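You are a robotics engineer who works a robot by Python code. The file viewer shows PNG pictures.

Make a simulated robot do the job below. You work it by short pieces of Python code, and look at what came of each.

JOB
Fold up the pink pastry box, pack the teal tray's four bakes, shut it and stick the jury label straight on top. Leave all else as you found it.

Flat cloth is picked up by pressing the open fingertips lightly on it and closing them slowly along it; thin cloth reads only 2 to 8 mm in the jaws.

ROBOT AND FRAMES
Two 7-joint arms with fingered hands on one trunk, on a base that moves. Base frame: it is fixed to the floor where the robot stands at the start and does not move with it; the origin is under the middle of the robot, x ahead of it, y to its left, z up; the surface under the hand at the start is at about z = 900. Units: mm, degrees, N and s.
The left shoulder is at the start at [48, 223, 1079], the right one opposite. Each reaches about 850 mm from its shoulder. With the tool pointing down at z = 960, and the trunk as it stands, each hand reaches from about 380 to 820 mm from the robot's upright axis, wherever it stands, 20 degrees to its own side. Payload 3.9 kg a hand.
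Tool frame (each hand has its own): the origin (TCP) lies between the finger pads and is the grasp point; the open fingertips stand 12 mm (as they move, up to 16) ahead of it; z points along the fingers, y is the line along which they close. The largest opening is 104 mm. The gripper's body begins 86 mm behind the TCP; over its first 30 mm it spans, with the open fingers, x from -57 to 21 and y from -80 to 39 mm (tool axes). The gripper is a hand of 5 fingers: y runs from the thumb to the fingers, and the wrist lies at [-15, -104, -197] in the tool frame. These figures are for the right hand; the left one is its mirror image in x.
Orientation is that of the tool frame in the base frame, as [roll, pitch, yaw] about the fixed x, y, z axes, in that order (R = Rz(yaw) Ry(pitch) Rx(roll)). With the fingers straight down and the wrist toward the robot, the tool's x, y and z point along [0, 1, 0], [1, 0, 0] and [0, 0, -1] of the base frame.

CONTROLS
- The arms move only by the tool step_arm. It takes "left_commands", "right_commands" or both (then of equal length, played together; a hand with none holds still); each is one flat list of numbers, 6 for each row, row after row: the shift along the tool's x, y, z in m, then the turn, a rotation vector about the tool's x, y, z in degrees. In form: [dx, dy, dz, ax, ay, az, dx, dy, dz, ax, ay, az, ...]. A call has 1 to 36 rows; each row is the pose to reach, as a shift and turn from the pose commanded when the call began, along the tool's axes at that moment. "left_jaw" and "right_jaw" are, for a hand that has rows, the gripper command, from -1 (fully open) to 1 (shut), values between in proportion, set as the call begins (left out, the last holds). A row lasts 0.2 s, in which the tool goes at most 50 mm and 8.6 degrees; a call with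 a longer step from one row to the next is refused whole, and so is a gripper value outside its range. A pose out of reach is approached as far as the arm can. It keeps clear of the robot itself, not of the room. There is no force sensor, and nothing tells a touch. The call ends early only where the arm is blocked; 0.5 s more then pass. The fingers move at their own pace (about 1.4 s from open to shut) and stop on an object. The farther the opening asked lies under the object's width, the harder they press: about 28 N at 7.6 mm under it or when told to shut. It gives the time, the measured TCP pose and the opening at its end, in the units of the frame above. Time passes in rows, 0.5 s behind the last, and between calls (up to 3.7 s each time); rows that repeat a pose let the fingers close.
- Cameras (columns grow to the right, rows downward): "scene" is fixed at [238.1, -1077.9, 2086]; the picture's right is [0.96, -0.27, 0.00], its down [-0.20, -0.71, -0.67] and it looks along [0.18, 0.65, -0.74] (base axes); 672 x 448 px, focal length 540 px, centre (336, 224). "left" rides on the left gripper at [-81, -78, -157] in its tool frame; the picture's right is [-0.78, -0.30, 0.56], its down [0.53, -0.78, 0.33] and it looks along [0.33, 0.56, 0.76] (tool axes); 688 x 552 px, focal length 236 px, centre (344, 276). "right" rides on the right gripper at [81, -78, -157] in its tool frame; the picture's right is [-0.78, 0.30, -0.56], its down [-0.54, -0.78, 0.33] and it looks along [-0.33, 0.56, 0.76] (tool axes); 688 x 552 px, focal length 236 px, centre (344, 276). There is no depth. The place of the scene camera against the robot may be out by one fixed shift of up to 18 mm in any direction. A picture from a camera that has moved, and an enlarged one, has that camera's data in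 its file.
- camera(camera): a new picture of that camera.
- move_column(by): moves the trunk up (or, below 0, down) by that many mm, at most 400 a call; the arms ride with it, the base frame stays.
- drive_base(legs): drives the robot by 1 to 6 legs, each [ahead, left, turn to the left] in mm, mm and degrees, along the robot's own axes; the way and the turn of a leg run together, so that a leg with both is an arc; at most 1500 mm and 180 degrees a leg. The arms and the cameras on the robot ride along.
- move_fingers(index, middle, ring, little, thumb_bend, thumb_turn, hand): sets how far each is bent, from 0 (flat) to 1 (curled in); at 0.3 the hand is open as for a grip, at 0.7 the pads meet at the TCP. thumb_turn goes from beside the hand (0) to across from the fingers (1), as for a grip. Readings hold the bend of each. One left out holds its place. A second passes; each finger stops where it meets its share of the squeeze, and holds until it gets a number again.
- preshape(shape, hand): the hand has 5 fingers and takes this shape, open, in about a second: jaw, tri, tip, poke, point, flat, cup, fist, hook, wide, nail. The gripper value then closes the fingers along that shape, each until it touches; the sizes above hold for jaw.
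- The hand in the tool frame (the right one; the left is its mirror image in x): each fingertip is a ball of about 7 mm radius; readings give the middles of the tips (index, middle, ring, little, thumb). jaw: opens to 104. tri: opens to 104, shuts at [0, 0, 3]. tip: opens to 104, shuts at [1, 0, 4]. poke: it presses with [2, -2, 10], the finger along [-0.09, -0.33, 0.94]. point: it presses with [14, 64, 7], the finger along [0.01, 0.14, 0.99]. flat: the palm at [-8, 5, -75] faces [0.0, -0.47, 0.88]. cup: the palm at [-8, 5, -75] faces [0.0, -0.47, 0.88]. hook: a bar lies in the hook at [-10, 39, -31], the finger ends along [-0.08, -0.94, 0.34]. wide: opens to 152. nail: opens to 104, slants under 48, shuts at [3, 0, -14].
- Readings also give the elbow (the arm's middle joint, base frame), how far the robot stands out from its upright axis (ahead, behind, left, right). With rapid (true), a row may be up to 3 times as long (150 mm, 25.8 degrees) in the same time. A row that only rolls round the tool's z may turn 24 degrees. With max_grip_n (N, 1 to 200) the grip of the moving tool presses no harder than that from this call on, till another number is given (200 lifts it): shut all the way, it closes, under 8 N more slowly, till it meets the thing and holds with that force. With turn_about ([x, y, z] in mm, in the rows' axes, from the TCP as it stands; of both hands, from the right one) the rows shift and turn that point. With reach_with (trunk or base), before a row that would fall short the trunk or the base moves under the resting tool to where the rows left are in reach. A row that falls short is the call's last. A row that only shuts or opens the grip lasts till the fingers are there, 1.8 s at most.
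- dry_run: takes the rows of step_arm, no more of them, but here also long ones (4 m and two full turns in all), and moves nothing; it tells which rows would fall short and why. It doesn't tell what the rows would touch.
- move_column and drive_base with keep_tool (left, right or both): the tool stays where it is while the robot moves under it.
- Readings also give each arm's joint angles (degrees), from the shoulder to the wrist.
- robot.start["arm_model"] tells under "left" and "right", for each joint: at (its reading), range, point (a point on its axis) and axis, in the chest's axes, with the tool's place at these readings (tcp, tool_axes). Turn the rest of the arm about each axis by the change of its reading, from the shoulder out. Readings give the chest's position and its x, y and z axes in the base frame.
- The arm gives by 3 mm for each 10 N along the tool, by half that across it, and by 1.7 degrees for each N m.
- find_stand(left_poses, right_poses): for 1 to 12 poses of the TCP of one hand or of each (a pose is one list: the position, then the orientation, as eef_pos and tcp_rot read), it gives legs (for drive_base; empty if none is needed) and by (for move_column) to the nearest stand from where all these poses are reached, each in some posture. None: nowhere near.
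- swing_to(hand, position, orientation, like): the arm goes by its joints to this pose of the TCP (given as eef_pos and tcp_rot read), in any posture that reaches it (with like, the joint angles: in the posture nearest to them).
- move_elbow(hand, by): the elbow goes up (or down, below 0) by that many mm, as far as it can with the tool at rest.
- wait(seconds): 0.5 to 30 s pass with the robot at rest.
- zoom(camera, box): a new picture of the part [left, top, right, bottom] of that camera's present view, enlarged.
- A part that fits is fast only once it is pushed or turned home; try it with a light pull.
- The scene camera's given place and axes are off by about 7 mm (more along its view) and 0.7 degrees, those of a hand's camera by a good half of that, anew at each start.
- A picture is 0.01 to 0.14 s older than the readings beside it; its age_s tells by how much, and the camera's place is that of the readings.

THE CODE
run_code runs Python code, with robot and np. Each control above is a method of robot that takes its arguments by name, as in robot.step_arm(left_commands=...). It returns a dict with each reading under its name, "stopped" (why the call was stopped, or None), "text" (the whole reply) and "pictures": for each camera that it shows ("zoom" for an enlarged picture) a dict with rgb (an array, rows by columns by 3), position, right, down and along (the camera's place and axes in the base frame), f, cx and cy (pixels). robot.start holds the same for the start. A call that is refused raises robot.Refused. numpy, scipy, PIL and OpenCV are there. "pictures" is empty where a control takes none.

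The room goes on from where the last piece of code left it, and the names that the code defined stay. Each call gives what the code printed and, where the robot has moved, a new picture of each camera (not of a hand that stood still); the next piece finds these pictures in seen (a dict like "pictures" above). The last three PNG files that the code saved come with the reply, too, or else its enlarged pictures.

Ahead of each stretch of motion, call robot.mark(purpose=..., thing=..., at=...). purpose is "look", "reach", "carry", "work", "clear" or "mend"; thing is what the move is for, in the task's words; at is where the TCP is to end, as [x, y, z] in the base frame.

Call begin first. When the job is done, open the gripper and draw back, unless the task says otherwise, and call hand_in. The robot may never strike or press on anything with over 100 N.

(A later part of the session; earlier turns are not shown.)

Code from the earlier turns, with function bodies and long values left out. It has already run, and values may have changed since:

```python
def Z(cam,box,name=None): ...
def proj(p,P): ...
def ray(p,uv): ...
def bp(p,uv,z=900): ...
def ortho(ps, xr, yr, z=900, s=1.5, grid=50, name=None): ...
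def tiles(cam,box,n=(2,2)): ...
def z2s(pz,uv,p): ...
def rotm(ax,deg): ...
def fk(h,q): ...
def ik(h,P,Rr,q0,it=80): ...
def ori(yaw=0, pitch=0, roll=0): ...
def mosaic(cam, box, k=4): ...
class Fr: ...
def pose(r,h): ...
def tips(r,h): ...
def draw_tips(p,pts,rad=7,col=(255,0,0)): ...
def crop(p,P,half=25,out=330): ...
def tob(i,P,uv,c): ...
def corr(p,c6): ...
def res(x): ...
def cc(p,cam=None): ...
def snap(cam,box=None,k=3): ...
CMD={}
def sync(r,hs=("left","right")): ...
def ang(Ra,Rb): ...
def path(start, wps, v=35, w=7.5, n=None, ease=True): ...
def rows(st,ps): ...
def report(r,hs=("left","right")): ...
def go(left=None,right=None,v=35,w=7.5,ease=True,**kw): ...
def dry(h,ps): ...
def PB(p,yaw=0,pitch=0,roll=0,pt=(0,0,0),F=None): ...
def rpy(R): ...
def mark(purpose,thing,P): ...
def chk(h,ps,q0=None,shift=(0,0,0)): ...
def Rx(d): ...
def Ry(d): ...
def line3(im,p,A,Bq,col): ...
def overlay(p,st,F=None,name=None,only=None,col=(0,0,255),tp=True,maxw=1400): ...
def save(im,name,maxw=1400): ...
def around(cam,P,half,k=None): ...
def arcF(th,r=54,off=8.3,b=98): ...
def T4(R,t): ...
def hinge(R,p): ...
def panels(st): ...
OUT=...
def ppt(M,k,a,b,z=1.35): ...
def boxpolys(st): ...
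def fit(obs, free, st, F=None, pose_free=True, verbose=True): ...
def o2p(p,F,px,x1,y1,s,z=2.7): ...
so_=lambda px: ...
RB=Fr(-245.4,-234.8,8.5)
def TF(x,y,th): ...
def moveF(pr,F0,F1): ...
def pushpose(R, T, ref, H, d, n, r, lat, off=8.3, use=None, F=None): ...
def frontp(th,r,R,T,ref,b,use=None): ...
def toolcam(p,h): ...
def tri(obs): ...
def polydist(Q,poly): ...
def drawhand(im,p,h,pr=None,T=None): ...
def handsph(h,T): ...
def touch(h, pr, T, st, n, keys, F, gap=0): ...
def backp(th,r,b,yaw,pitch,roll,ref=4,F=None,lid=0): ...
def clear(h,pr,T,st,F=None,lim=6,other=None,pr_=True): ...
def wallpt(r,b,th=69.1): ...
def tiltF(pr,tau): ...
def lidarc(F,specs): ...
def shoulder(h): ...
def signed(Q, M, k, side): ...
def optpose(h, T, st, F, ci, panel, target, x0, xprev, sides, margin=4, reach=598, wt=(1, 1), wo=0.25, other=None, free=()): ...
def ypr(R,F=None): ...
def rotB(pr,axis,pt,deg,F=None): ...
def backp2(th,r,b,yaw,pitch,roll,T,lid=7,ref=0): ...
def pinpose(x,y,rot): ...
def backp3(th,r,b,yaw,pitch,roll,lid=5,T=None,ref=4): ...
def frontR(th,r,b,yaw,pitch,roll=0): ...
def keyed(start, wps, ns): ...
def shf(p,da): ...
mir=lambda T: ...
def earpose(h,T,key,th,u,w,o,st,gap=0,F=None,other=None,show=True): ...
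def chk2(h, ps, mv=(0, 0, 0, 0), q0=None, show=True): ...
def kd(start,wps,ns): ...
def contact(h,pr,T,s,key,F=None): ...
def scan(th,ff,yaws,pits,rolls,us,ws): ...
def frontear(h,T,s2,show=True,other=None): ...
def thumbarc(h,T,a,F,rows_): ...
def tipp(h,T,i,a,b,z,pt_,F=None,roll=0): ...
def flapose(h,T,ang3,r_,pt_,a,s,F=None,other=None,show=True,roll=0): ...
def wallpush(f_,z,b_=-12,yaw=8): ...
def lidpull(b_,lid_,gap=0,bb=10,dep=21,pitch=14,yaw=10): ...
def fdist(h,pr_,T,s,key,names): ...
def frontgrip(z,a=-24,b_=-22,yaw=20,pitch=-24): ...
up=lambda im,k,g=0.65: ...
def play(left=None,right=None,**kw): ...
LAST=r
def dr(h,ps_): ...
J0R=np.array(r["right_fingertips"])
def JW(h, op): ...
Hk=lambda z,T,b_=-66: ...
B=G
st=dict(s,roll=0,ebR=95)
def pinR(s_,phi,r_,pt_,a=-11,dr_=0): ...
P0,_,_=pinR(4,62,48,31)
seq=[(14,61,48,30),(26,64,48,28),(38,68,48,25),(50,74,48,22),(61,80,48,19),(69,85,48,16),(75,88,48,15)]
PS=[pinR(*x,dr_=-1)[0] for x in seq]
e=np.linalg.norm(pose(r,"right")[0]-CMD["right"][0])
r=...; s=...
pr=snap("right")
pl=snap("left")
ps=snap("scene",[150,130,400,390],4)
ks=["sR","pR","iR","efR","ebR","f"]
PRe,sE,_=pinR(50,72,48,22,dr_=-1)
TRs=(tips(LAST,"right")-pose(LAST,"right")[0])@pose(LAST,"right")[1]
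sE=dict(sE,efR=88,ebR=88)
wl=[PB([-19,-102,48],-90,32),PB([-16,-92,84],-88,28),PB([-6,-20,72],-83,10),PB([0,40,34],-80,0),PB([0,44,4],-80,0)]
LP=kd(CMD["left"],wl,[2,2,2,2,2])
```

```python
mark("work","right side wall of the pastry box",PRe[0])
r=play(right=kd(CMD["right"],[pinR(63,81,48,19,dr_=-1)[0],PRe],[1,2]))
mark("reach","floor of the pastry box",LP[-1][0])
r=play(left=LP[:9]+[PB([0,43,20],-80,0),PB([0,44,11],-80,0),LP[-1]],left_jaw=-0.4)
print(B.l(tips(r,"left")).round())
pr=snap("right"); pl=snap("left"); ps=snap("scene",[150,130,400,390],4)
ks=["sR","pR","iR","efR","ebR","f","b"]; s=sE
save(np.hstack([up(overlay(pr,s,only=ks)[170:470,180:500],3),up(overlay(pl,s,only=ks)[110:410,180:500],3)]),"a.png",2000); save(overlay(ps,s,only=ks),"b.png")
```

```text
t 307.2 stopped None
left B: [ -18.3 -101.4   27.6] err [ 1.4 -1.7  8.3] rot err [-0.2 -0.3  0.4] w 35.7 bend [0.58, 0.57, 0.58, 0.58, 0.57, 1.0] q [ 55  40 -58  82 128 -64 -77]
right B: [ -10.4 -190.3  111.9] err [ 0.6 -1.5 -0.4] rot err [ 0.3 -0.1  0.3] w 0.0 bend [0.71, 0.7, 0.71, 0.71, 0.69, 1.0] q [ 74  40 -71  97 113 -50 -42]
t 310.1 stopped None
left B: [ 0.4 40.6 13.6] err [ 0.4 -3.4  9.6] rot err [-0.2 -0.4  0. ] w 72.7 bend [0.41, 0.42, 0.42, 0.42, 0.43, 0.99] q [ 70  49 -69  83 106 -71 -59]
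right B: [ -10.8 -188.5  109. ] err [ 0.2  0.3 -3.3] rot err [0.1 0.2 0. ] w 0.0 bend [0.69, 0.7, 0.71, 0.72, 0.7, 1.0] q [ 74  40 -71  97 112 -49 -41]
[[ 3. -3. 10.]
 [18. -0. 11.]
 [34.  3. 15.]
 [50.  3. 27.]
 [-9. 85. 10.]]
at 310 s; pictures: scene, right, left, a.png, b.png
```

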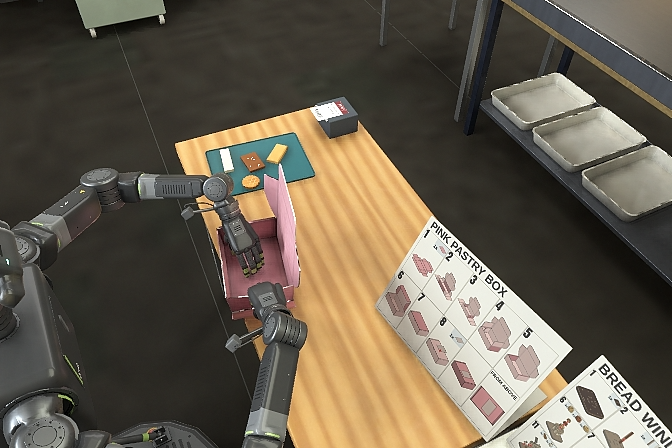

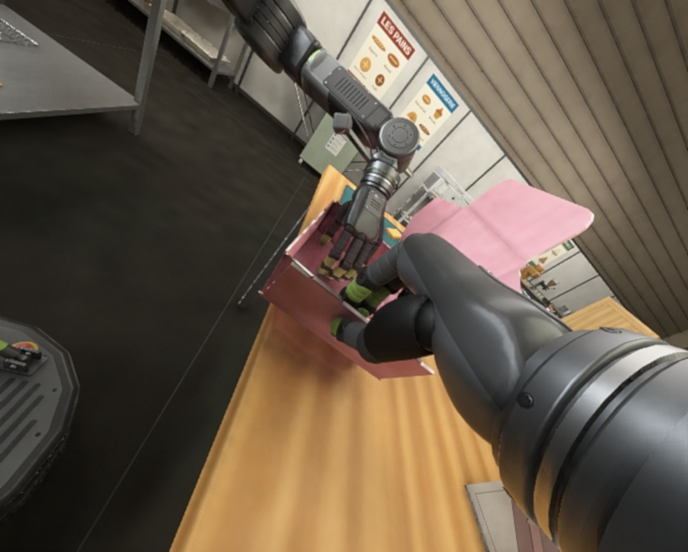

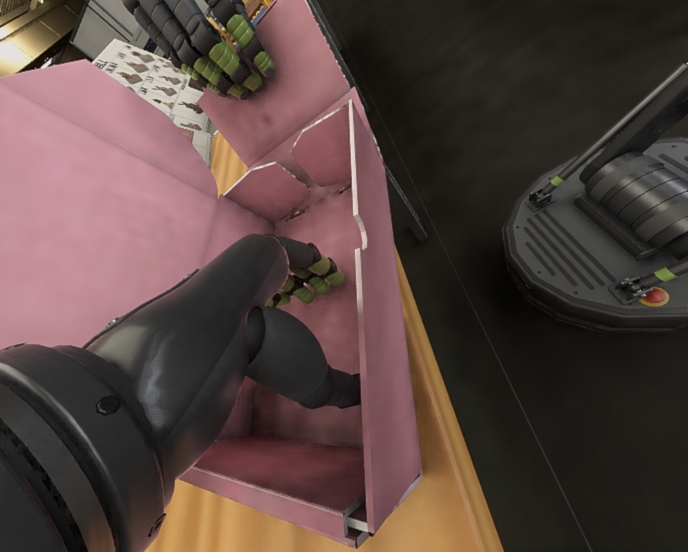

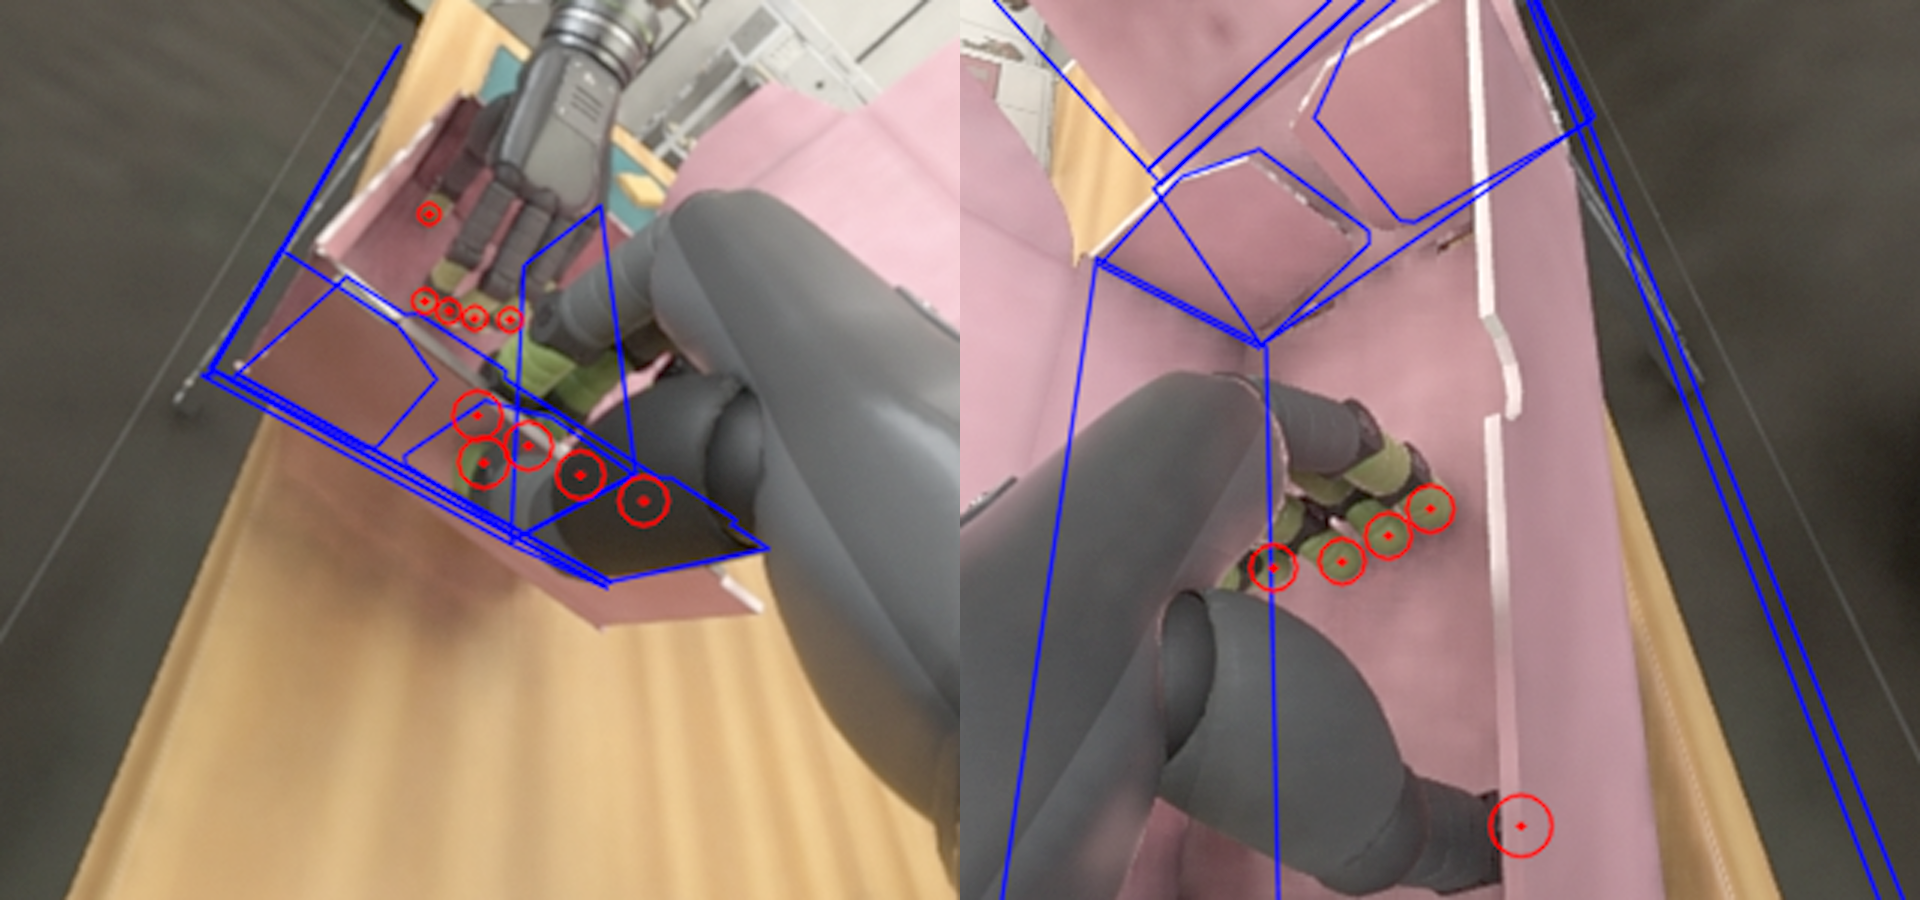

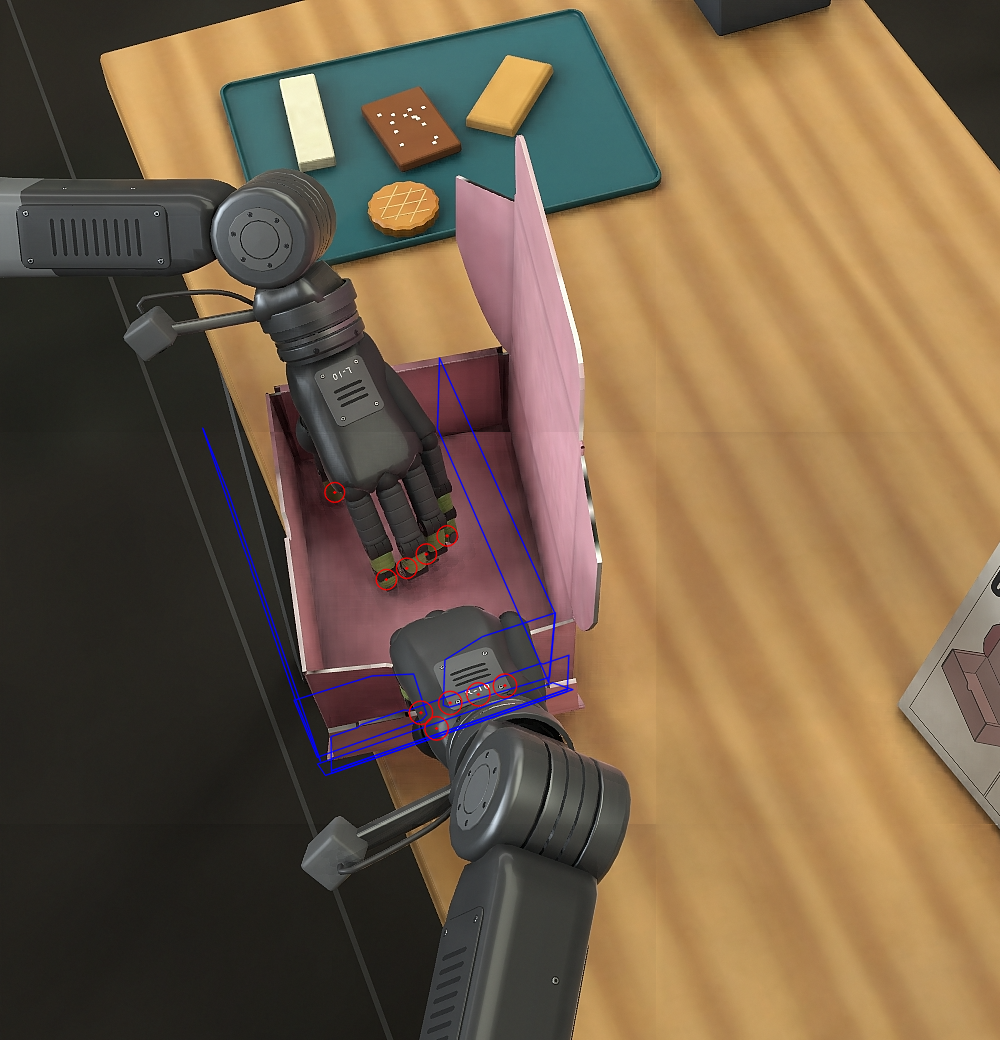

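```python
z1=snap("scene",[205,205,317,325],8); save(up(z1["rgb"],1.2,0.7),"a.png")
z2=snap("left",[170,20,420,260],4); save(up(z2["rgb"],1,0.7),"b.png"); print(z1["rgb"].shape,z2["rgb"].shape)
for k in ("f","efR","ebR","sR","iR","b"): print(k,np.round(OUT[k],1).tolist())
```

```text
(960, 896, 3) (960, 1000, 3)
f [[-79.0, 120.6], [-151.7, 120.6], [-151.7, 9.5], [-142.0, 0.0], [-151.7, -9.5], [-151.7, -120.6], [-79.0, -120.6]]
efR [[-82.0, -120.6], [-82.0, -190.5], [-86.0, -194.6], [-134.0, -194.6], [-147.0, -170.0], [-150.0, -120.6]]
ebR [[82.0, -120.6], [82.0, -190.5], [86.0, -194.6], [134.0, -194.6], [147.0, -170.0], [150.0, -120.6]]
sR [[80.0, -123.5], [80.0, -197.0], [-80.0, -197.0], [-80.0, -123.5]]
iR [[76.0, -203.5], [73.0, -273.7], [57.0, -273.7], [55.0, -276.7], [29.0, -276.7], [27.0, -273.7], [-27.0, -273.7], [-29.0, -276.7], [-55.0, -276.7], [-57.0, -273.7], [-73.0, -273.7], [-76.0, -203.5]]
b [[79.0, 120.6], [151.7, 120.6], [151.7, -120.6], [79.0, -120.6]]
at 310 s; pictures: a.png, b.png
```

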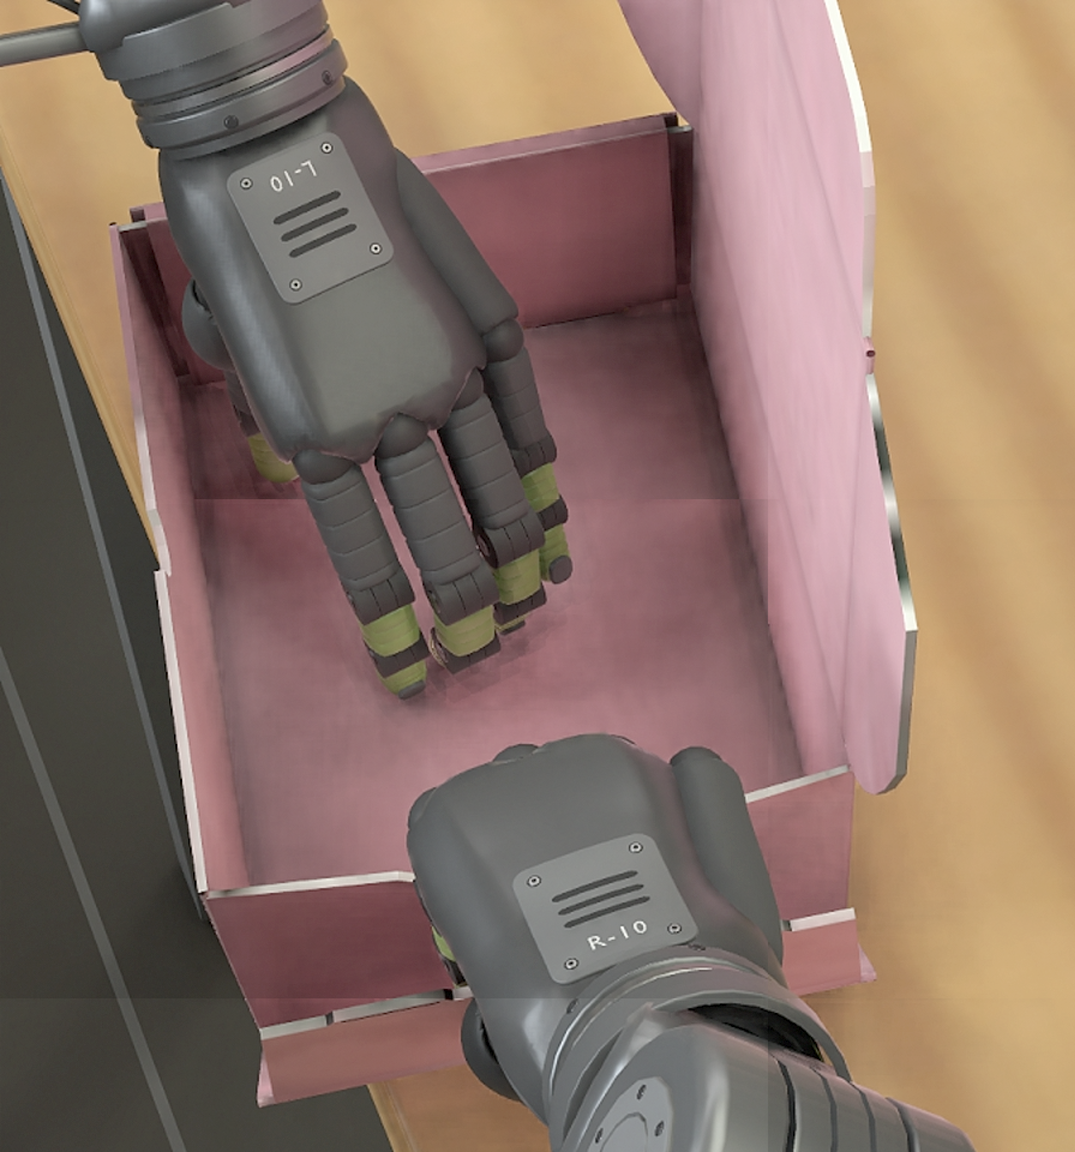

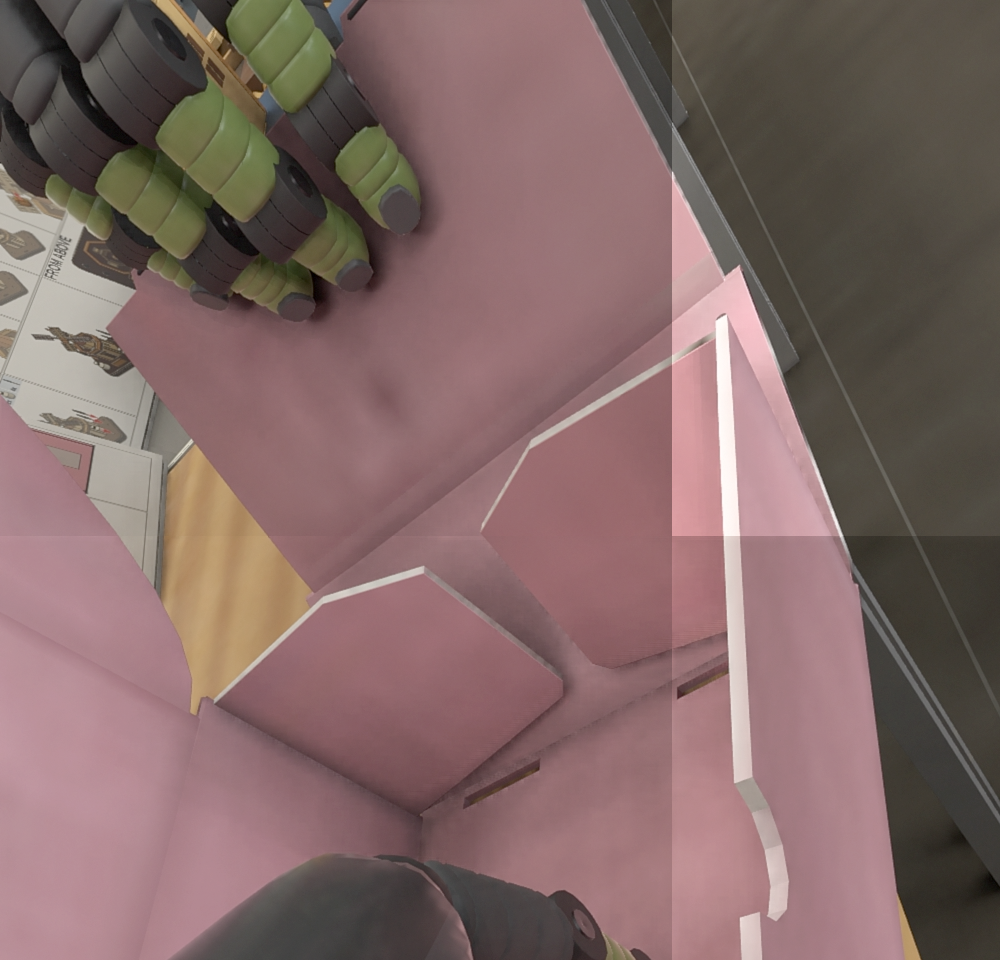

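```python
k=1.2
obs=[(z1,(202/k,890/k),"f",-151.7,-120.6,0),(z1,(114/k,225/k),"f",-151.7,120.6,0),(z1,(159/k,572/k),"f",-151.7,-9.5,0),
(z1,(851/k,767/k),"b",151.7,-120.6,0),(z1,(258/k,1104/k),"sR",-80,-197,-1.35),(z1,(877/k,978/k),"sR",80,-197,-1.35),
(z1,(262/k,1033/k),"iR",-73,-273.7,0),(z1,(855/k,913/k),"iR",73,-273.7,0),(z1,(677/k,114/k),"sL",80,197,0),(z1,(130/k,209/k),"sL",-80,197,0),
(z2,(722,317),"f",-151.7,-120.6,0),(z2,(742,780),"f",-151.7,-9.5,0),(z2,(750,915),"f",-151.7,9.5,0),(z2,(421,816),"base",77.6,-119,1.35),(z2,(205,699),"b",151.7,-120.6,0),
(z2,(738,266),"sR",-80,-197,1.35),(z2,(107,328),"iR",73,-273.7,1.35),(z2,(483,530),"efR",-134,-194.6,1.35),(z2,(531,445),"efR",-147,-170,1.35),(z2,(424,573),"ebR",134,-194.6,1.35),(z2,(563,686),"ebR",84,-193,1.35),(z2,(603,667),"efR",-84,-193,1.35)]
B0=Fr(258,-166,-2)
st,B=fit(obs,["f","b","sR","pR","efR","ebR"],sE,B0)
ks=["sR","pR","iR","efR","ebR","f","b","sL","iL"]
save(overlay(z1,st,only=ks),"a.png"); save(overlay(z2,st,only=ks),"b.png")
report(LAST); print(B.l(tips(LAST,"right")).round(),ypr(pose(LAST,"right")[1]),RB.l(B.o))
```

```text
pose [ 269.5 -160.3] -1.5 {'f': 84.5, 'b': 85.0, 'sR': 47.2, 'pR': 18.7, 'efR': 82.1, 'ebR': 81.1} res [-0.1  1.6 -0.6 -0.2 -0.3 -1.1 -0.1  0.3  0.1  0.2 -1.   0.4 -0.5  0.3 -0.6  0.5 -0.2  0.9  0.4  1.  -0.1  0.  -0.1  1.8 -0.5 -0.6  0.2  1.7  0.  -0.2 -0.6  0.4 -0.9
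  0.  -0.5 -0.  -0.7 -0.  -0.3 -0.5  0.   0.4 -0.1 -0.2]
t 310.1 stopped None
left B: [-36.5  32.8  13.6] err [ 0.9 -3.3  9.6] rot err [-0.2 -0.5  0. ] w 72.7 bend [0.41, 0.42, 0.42, 0.42, 0.43, 0.99] q [ 70  49 -69  83 106 -71 -59]
right B: [ -11.  -195.2  109. ] err [ 0.2  0.3 -3.3] rot err [0.1 0.2 0. ] w 0.0 bend [0.69, 0.7, 0.71, 0.72, 0.7, 1.0] q [ 74  40 -71  97 112 -49 -41]
[[ -19. -189.  106.]
 [  -1. -187.  107.]
 [  16. -187.  111.]
 [  32. -191.  120.]
 [ -12. -201.  104.]] [99.2 22.1  0.2] [520.2  -2.4   0. ]
at 310 s; pictures: a.png, b.png
```

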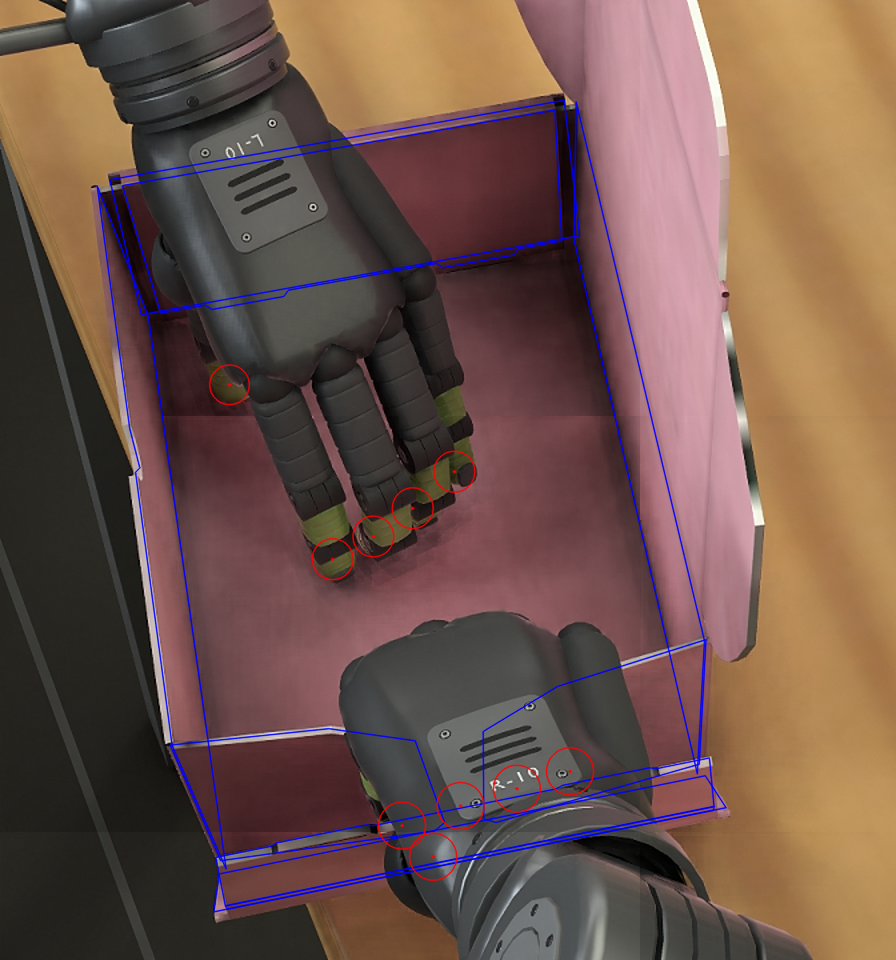

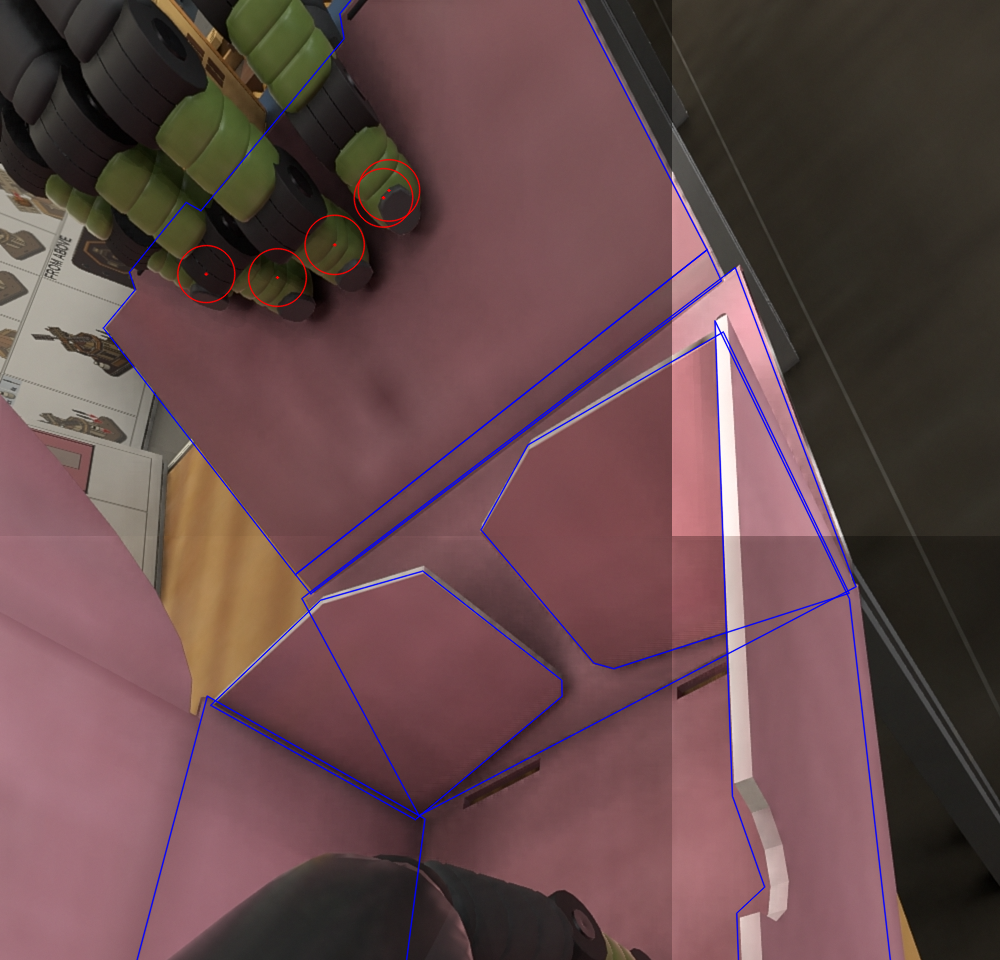

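```python
Lp=pose(LAST,"left"); TLn=(tips(LAST,"left")-Lp[0])@Lp[1]; oth=(Lp,TLn)
seq=[((47,19,2),54,42),((50,38,2),52,44),((55,58,2),50,45),((64,74,2),49,43),((75,85,2),49,34),((83,90,2),49,22),((88,93,2),48,12)]
RP=[flapose("right",J0R,x[0],x[1],x[2],-3,dict(st,efR=88,ebR=88),other=oth) for x in seq]
s0=dict(st)
wp=[tipp("right",J0R,1,-2,176,126,25,roll=0),tipp("right",J0R,1,-3,196,146,32),tipp("right",J0R,1,-3,224,140,40),tipp("right",J0R,1,-3,228,116,43)]
AP=kd(CMD["right"],wp,[2,1,1,1])
for P in AP: print(B.l(P[0]+P[1]@J0R[1]).round(),end=""); clear("right",P,J0R,s0,lim=12,other=oth)
print(chk2("right",AP+RP,show=False))
more=[tipp("right",J0R,4,-14,137,67,6),tipp("right",J0R,4,-14,133,57,3),tipp("right",J0R,4,-14,132.8,50,0),PB([-16,-110.8,42],90,0),PB([-14,-120.3,33],90,0),PB([-14,-120.3,20],90,0)]
chk2("right",more)
```

```text
(47, 19, 2) tcp [ -14. -237.   86.] mid [  -3. -210.  106.] thumb [ -13. -260.   61.] middle2 r 68   middle2/iR- -0
(50, 38, 2) tcp [ -14. -206.   95.] mid [  -3. -180.  116.] thumb [ -13. -229.   70.] index3 r 51   index3/iR- -0
(55, 58, 2) tcp [ -14. -176.   96.] mid [  -3. -150.  117.] thumb [ -13. -198.   70.] index3 r 50   index3/iR- 0
(64, 74, 2) tcp [ -14. -146.   90.] mid [  -3. -119.  110.] thumb [ -13. -169.   65.] index3 r 49   index3/iR- 0; thumb3/pR- 4; thumb3/sR- 4
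(75, 85, 2) tcp [ -14. -122.   83.] mid [ -3. -93.  99.] thumb [ -13. -149.   61.] index3 r 49   thumb3/sR- -1; index3/iR- 0; thumb3/pR+ 3
(83, 90, 2) tcp [ -14. -110.   79.] mid [ -3. -78.  89.] thumb [ -13. -141.   64.] index3 r 49   thumb3/sR- -1; index3/iR- 0; thumb3/pR+ 3; thumb3/efR- 8
(88, 93, 2) tcp [ -14. -104.   78.] mid [ -3. -71.  82.] thumb [ -13. -137.   68.] index3 r 48   index3/iR- -0; thumb3/sR- 1; thumb3/pR+ 3; thumb3/efR- 5
[  -4. -167.  123.]   
[  -2. -176.  126.]   
[  -3. -196.  146.]   index3/iR+ 12
[  -3. -224.  140.]   
[  -3. -228.  116.]   
[43, 39, 37, 36, 38, 39, 40, 43, 44, 45, 45, 42]
 ok 41 [ 76  18 -71  87  82 -60 -12] elbow [ -75. -516.  201.] wrist [  -1. -228.  258.]
 ok 39 [ 75  16 -71  84  80 -63 -12] elbow [ -77. -502.  197.] wrist [  -1. -214.  253.]
 ok 37 [ 76  14 -73  83  80 -64 -12] elbow [ -76. -493.  201.] wrist [  -1. -203.  250.]
 ok 39 [ 74  16 -73  85  79 -64 -12] elbow [ -78. -505.  192.] wrist [  -1. -215.  239.]
 ok 41 [ 73  18 -72  85  79 -64 -13] elbow [ -80. -513.  185.] wrist [   1. -225.  230.]
 ok 40 [ 71  17 -72  85  78 -63 -14] elbow [ -83. -513.  177.] wrist [   1. -225.  217.]
at 310 s; pictures: none, as the robot has not moved
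```

```python
mark("reach","outer face of the right inner wall",RP[0][0])
r=play(right=kd(CMD["right"],wp[:3]+[tipp("right",J0R,1,-3,224,118,43),RP[0]],[3,1,1,1,1]),right_jaw=0,max_grip_n=200)
mark("work","right inner wall of the pastry box",RP[4][0])
r=play(right=kd(CMD["right"],RP[1:5],[2,2,2,2]))
print(B.l(tips(r,"right")).round())
s=dict(st,sR=75,pR=85,efR=87,ebR=87)
z2=snap("left",[170,20,420,260],4); z1=snap("scene",[205,205,317,325],8); pr=snap("right")
ks=["sR","pR","iR","efR","ebR","f","b"]
save(overlay(z1,s,only=ks),"a.png"); save(overlay(z2,s,only=ks),"b.png"); save(up(overlay(pr,s,only=ks)[170:470,180:500],3),"c.png")
```

```text
t 312.0 stopped None
left B: [-36.8  33.2  13.6] err [ 0.7 -2.9  9.6] rot err [-0.  -0.5  0.1] w 69.7 bend [0.43, 0.43, 0.42, 0.42, 0.43, 0.99] q [ 70  49 -69  83 106 -71 -59]
right B: [ -13.6 -239.1   84.6] err [ 0.5 -2.5 -1.3] rot err [ 0.2  0.1 -0.1] w 50.9 bend [0.5, 0.5, 0.5, 0.5, 0.51, 1.0] q [ 50  51 -57 105 128 -33 -64]
t 314.1 stopped None
left B: [-37.2  35.   13.8] err [ 0.3 -1.1  9.8] rot err [-0.1 -0.4  0.1] w 69.4 bend [0.43, 0.43, 0.42, 0.42, 0.44, 0.99] q [ 70  49 -69  83 106 -71 -59]
right B: [ -13.3 -122.4   80.7] err [ 0.8 -0.4 -2. ] rot err [-0.1  0.2  0.1] w 52.9 bend [0.5, 0.5, 0.5, 0.5, 0.52, 1.0] q [ 71  34 -79  97 108 -24 -37]
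[[ -19.  -93.   96.]
 [  -2.  -93.   96.]
 [  13.  -94.   99.]
 [  28. -100.  110.]
 [ -12. -149.   59.]]
at 314 s; pictures: scene, right, left, a.png, b.png, c.png
```

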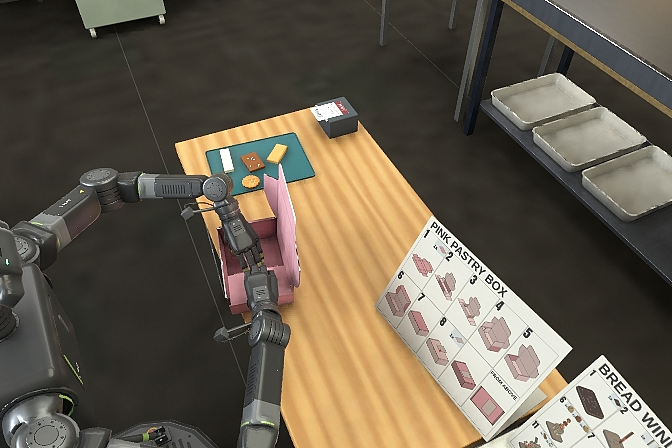

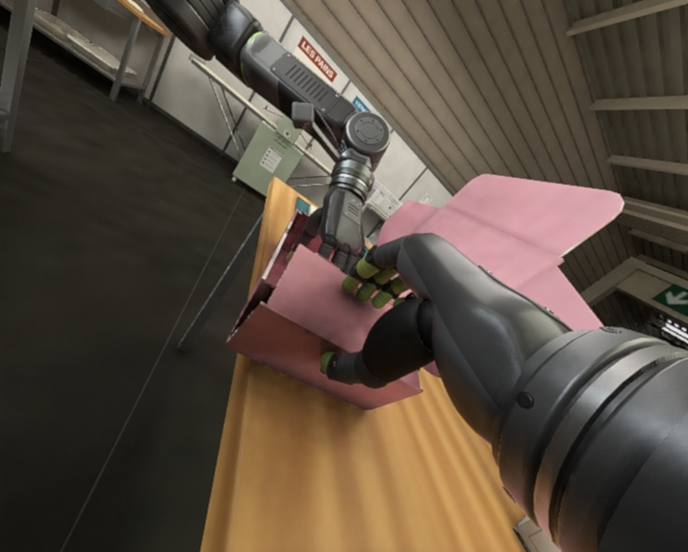

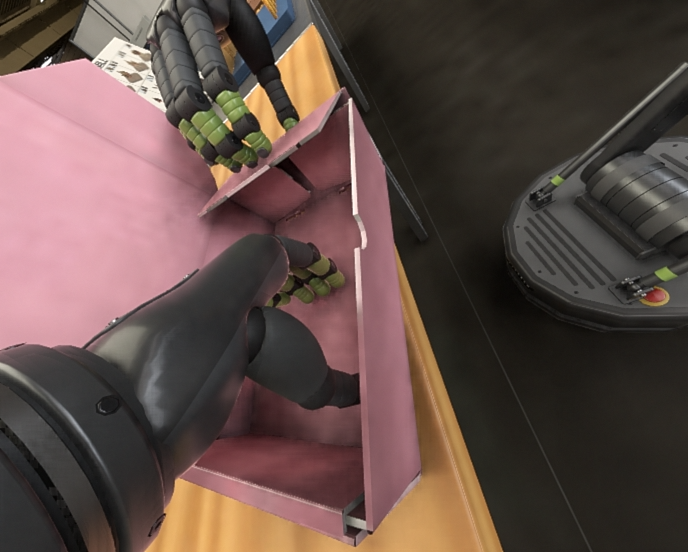

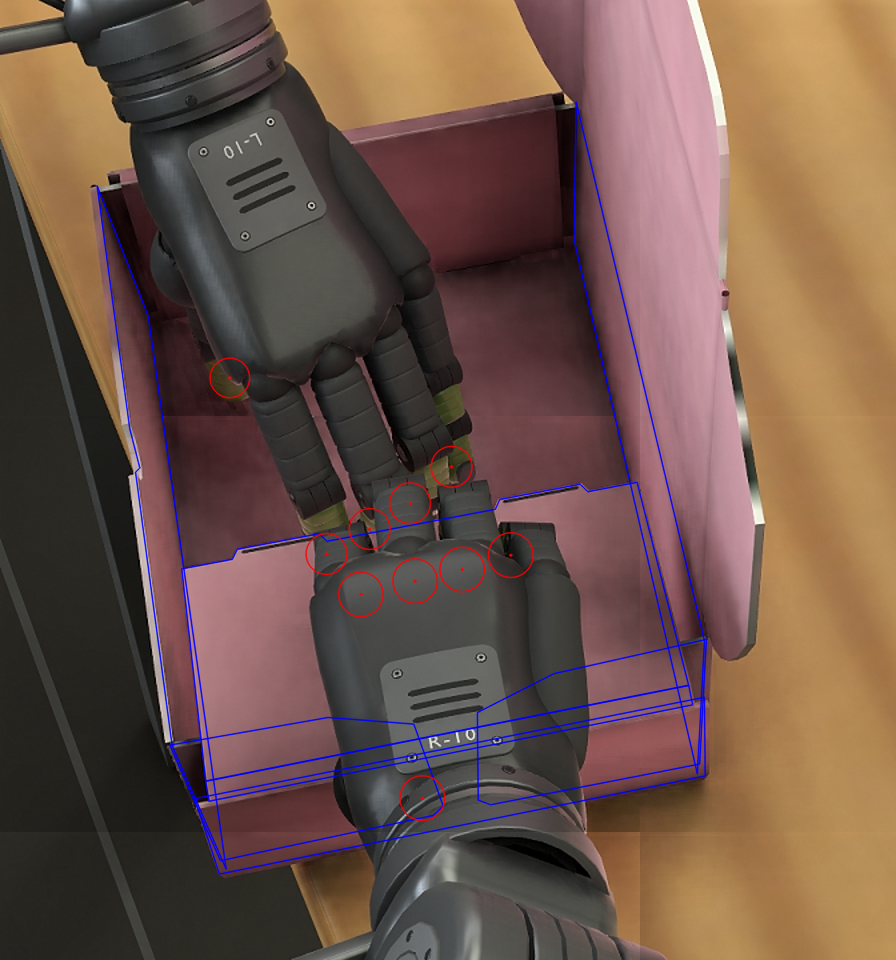

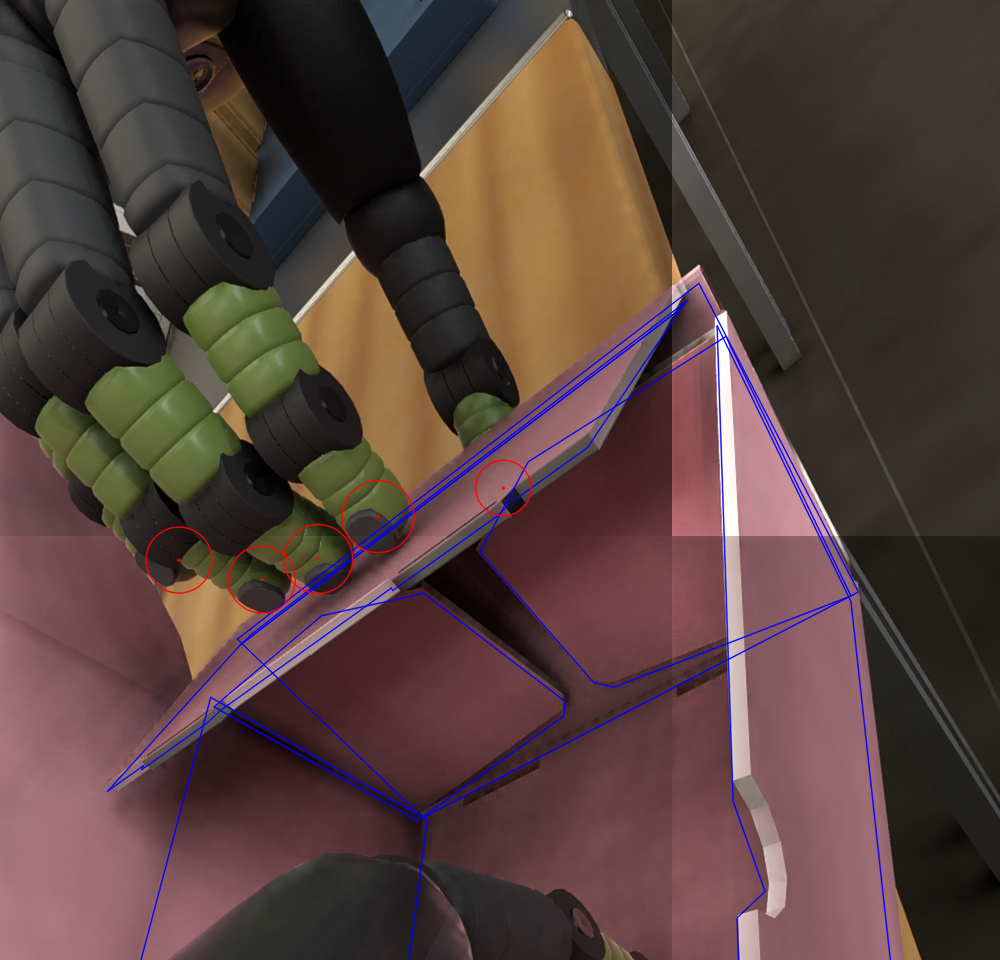

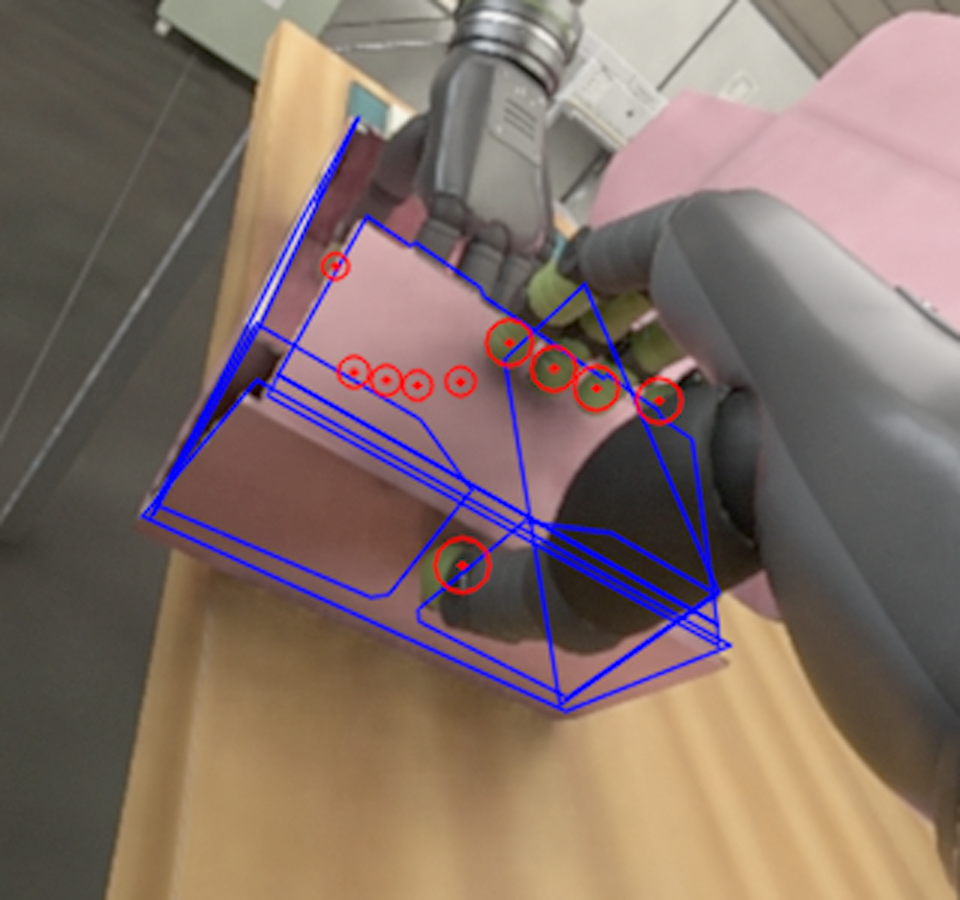

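```python
W=[RP[5],flapose("right",J0R,(87,93,2),48,13,-3,st,show=False),tipp("right",J0R,4,-13,136.5,67,6)]
mark("work","right inner wall of the pastry box",W[-1][0])
r=play(right=kd(CMD["right"],W,[2,2,2]))
print(B.l(tips(r,"right")).round())
s=dict(st,sR=87.5,pR=100,efR=89,ebR=89)
z2=snap("left",[170,20,420,260],4); z1=snap("scene",[205,205,317,325],8); pr=snap("right")
ks=["sR","pR","iR","efR","ebR","f","b"]
save(overlay(z1,s,only=ks),"a.png"); save(overlay(z2,s,only=ks),"b.png"); z3=snap("right",[210,230,330,350],6); save(up(z3["rgb"],1.3),"c.png")
```

```text
t 316.1 stopped None
left B: [-37.2  34.6  13.8] err [ 0.3 -1.5  9.8] rot err [-0.1 -0.6  0.1] w 69.4 bend [0.43, 0.43, 0.42, 0.42, 0.43, 0.99] q [ 70  49 -69  83 106 -71 -59]
right B: [ -13.2 -101.9   74.1] err [1.3 1.1 0.9] rot err [0.1 0.1 0. ] w 38.0 bend [0.57, 0.58, 0.6, 0.6, 0.54, 1.0] q [ 92  21 -94  88  98 -44 -12]
[[ -20.  -77.   72.]
 [  -2.  -78.   73.]
 [  14.  -82.   76.]
 [  28.  -82.   88.]
 [ -14. -130.   68.]]
at 316 s; pictures: scene, right, a.png, b.png, c.png
```

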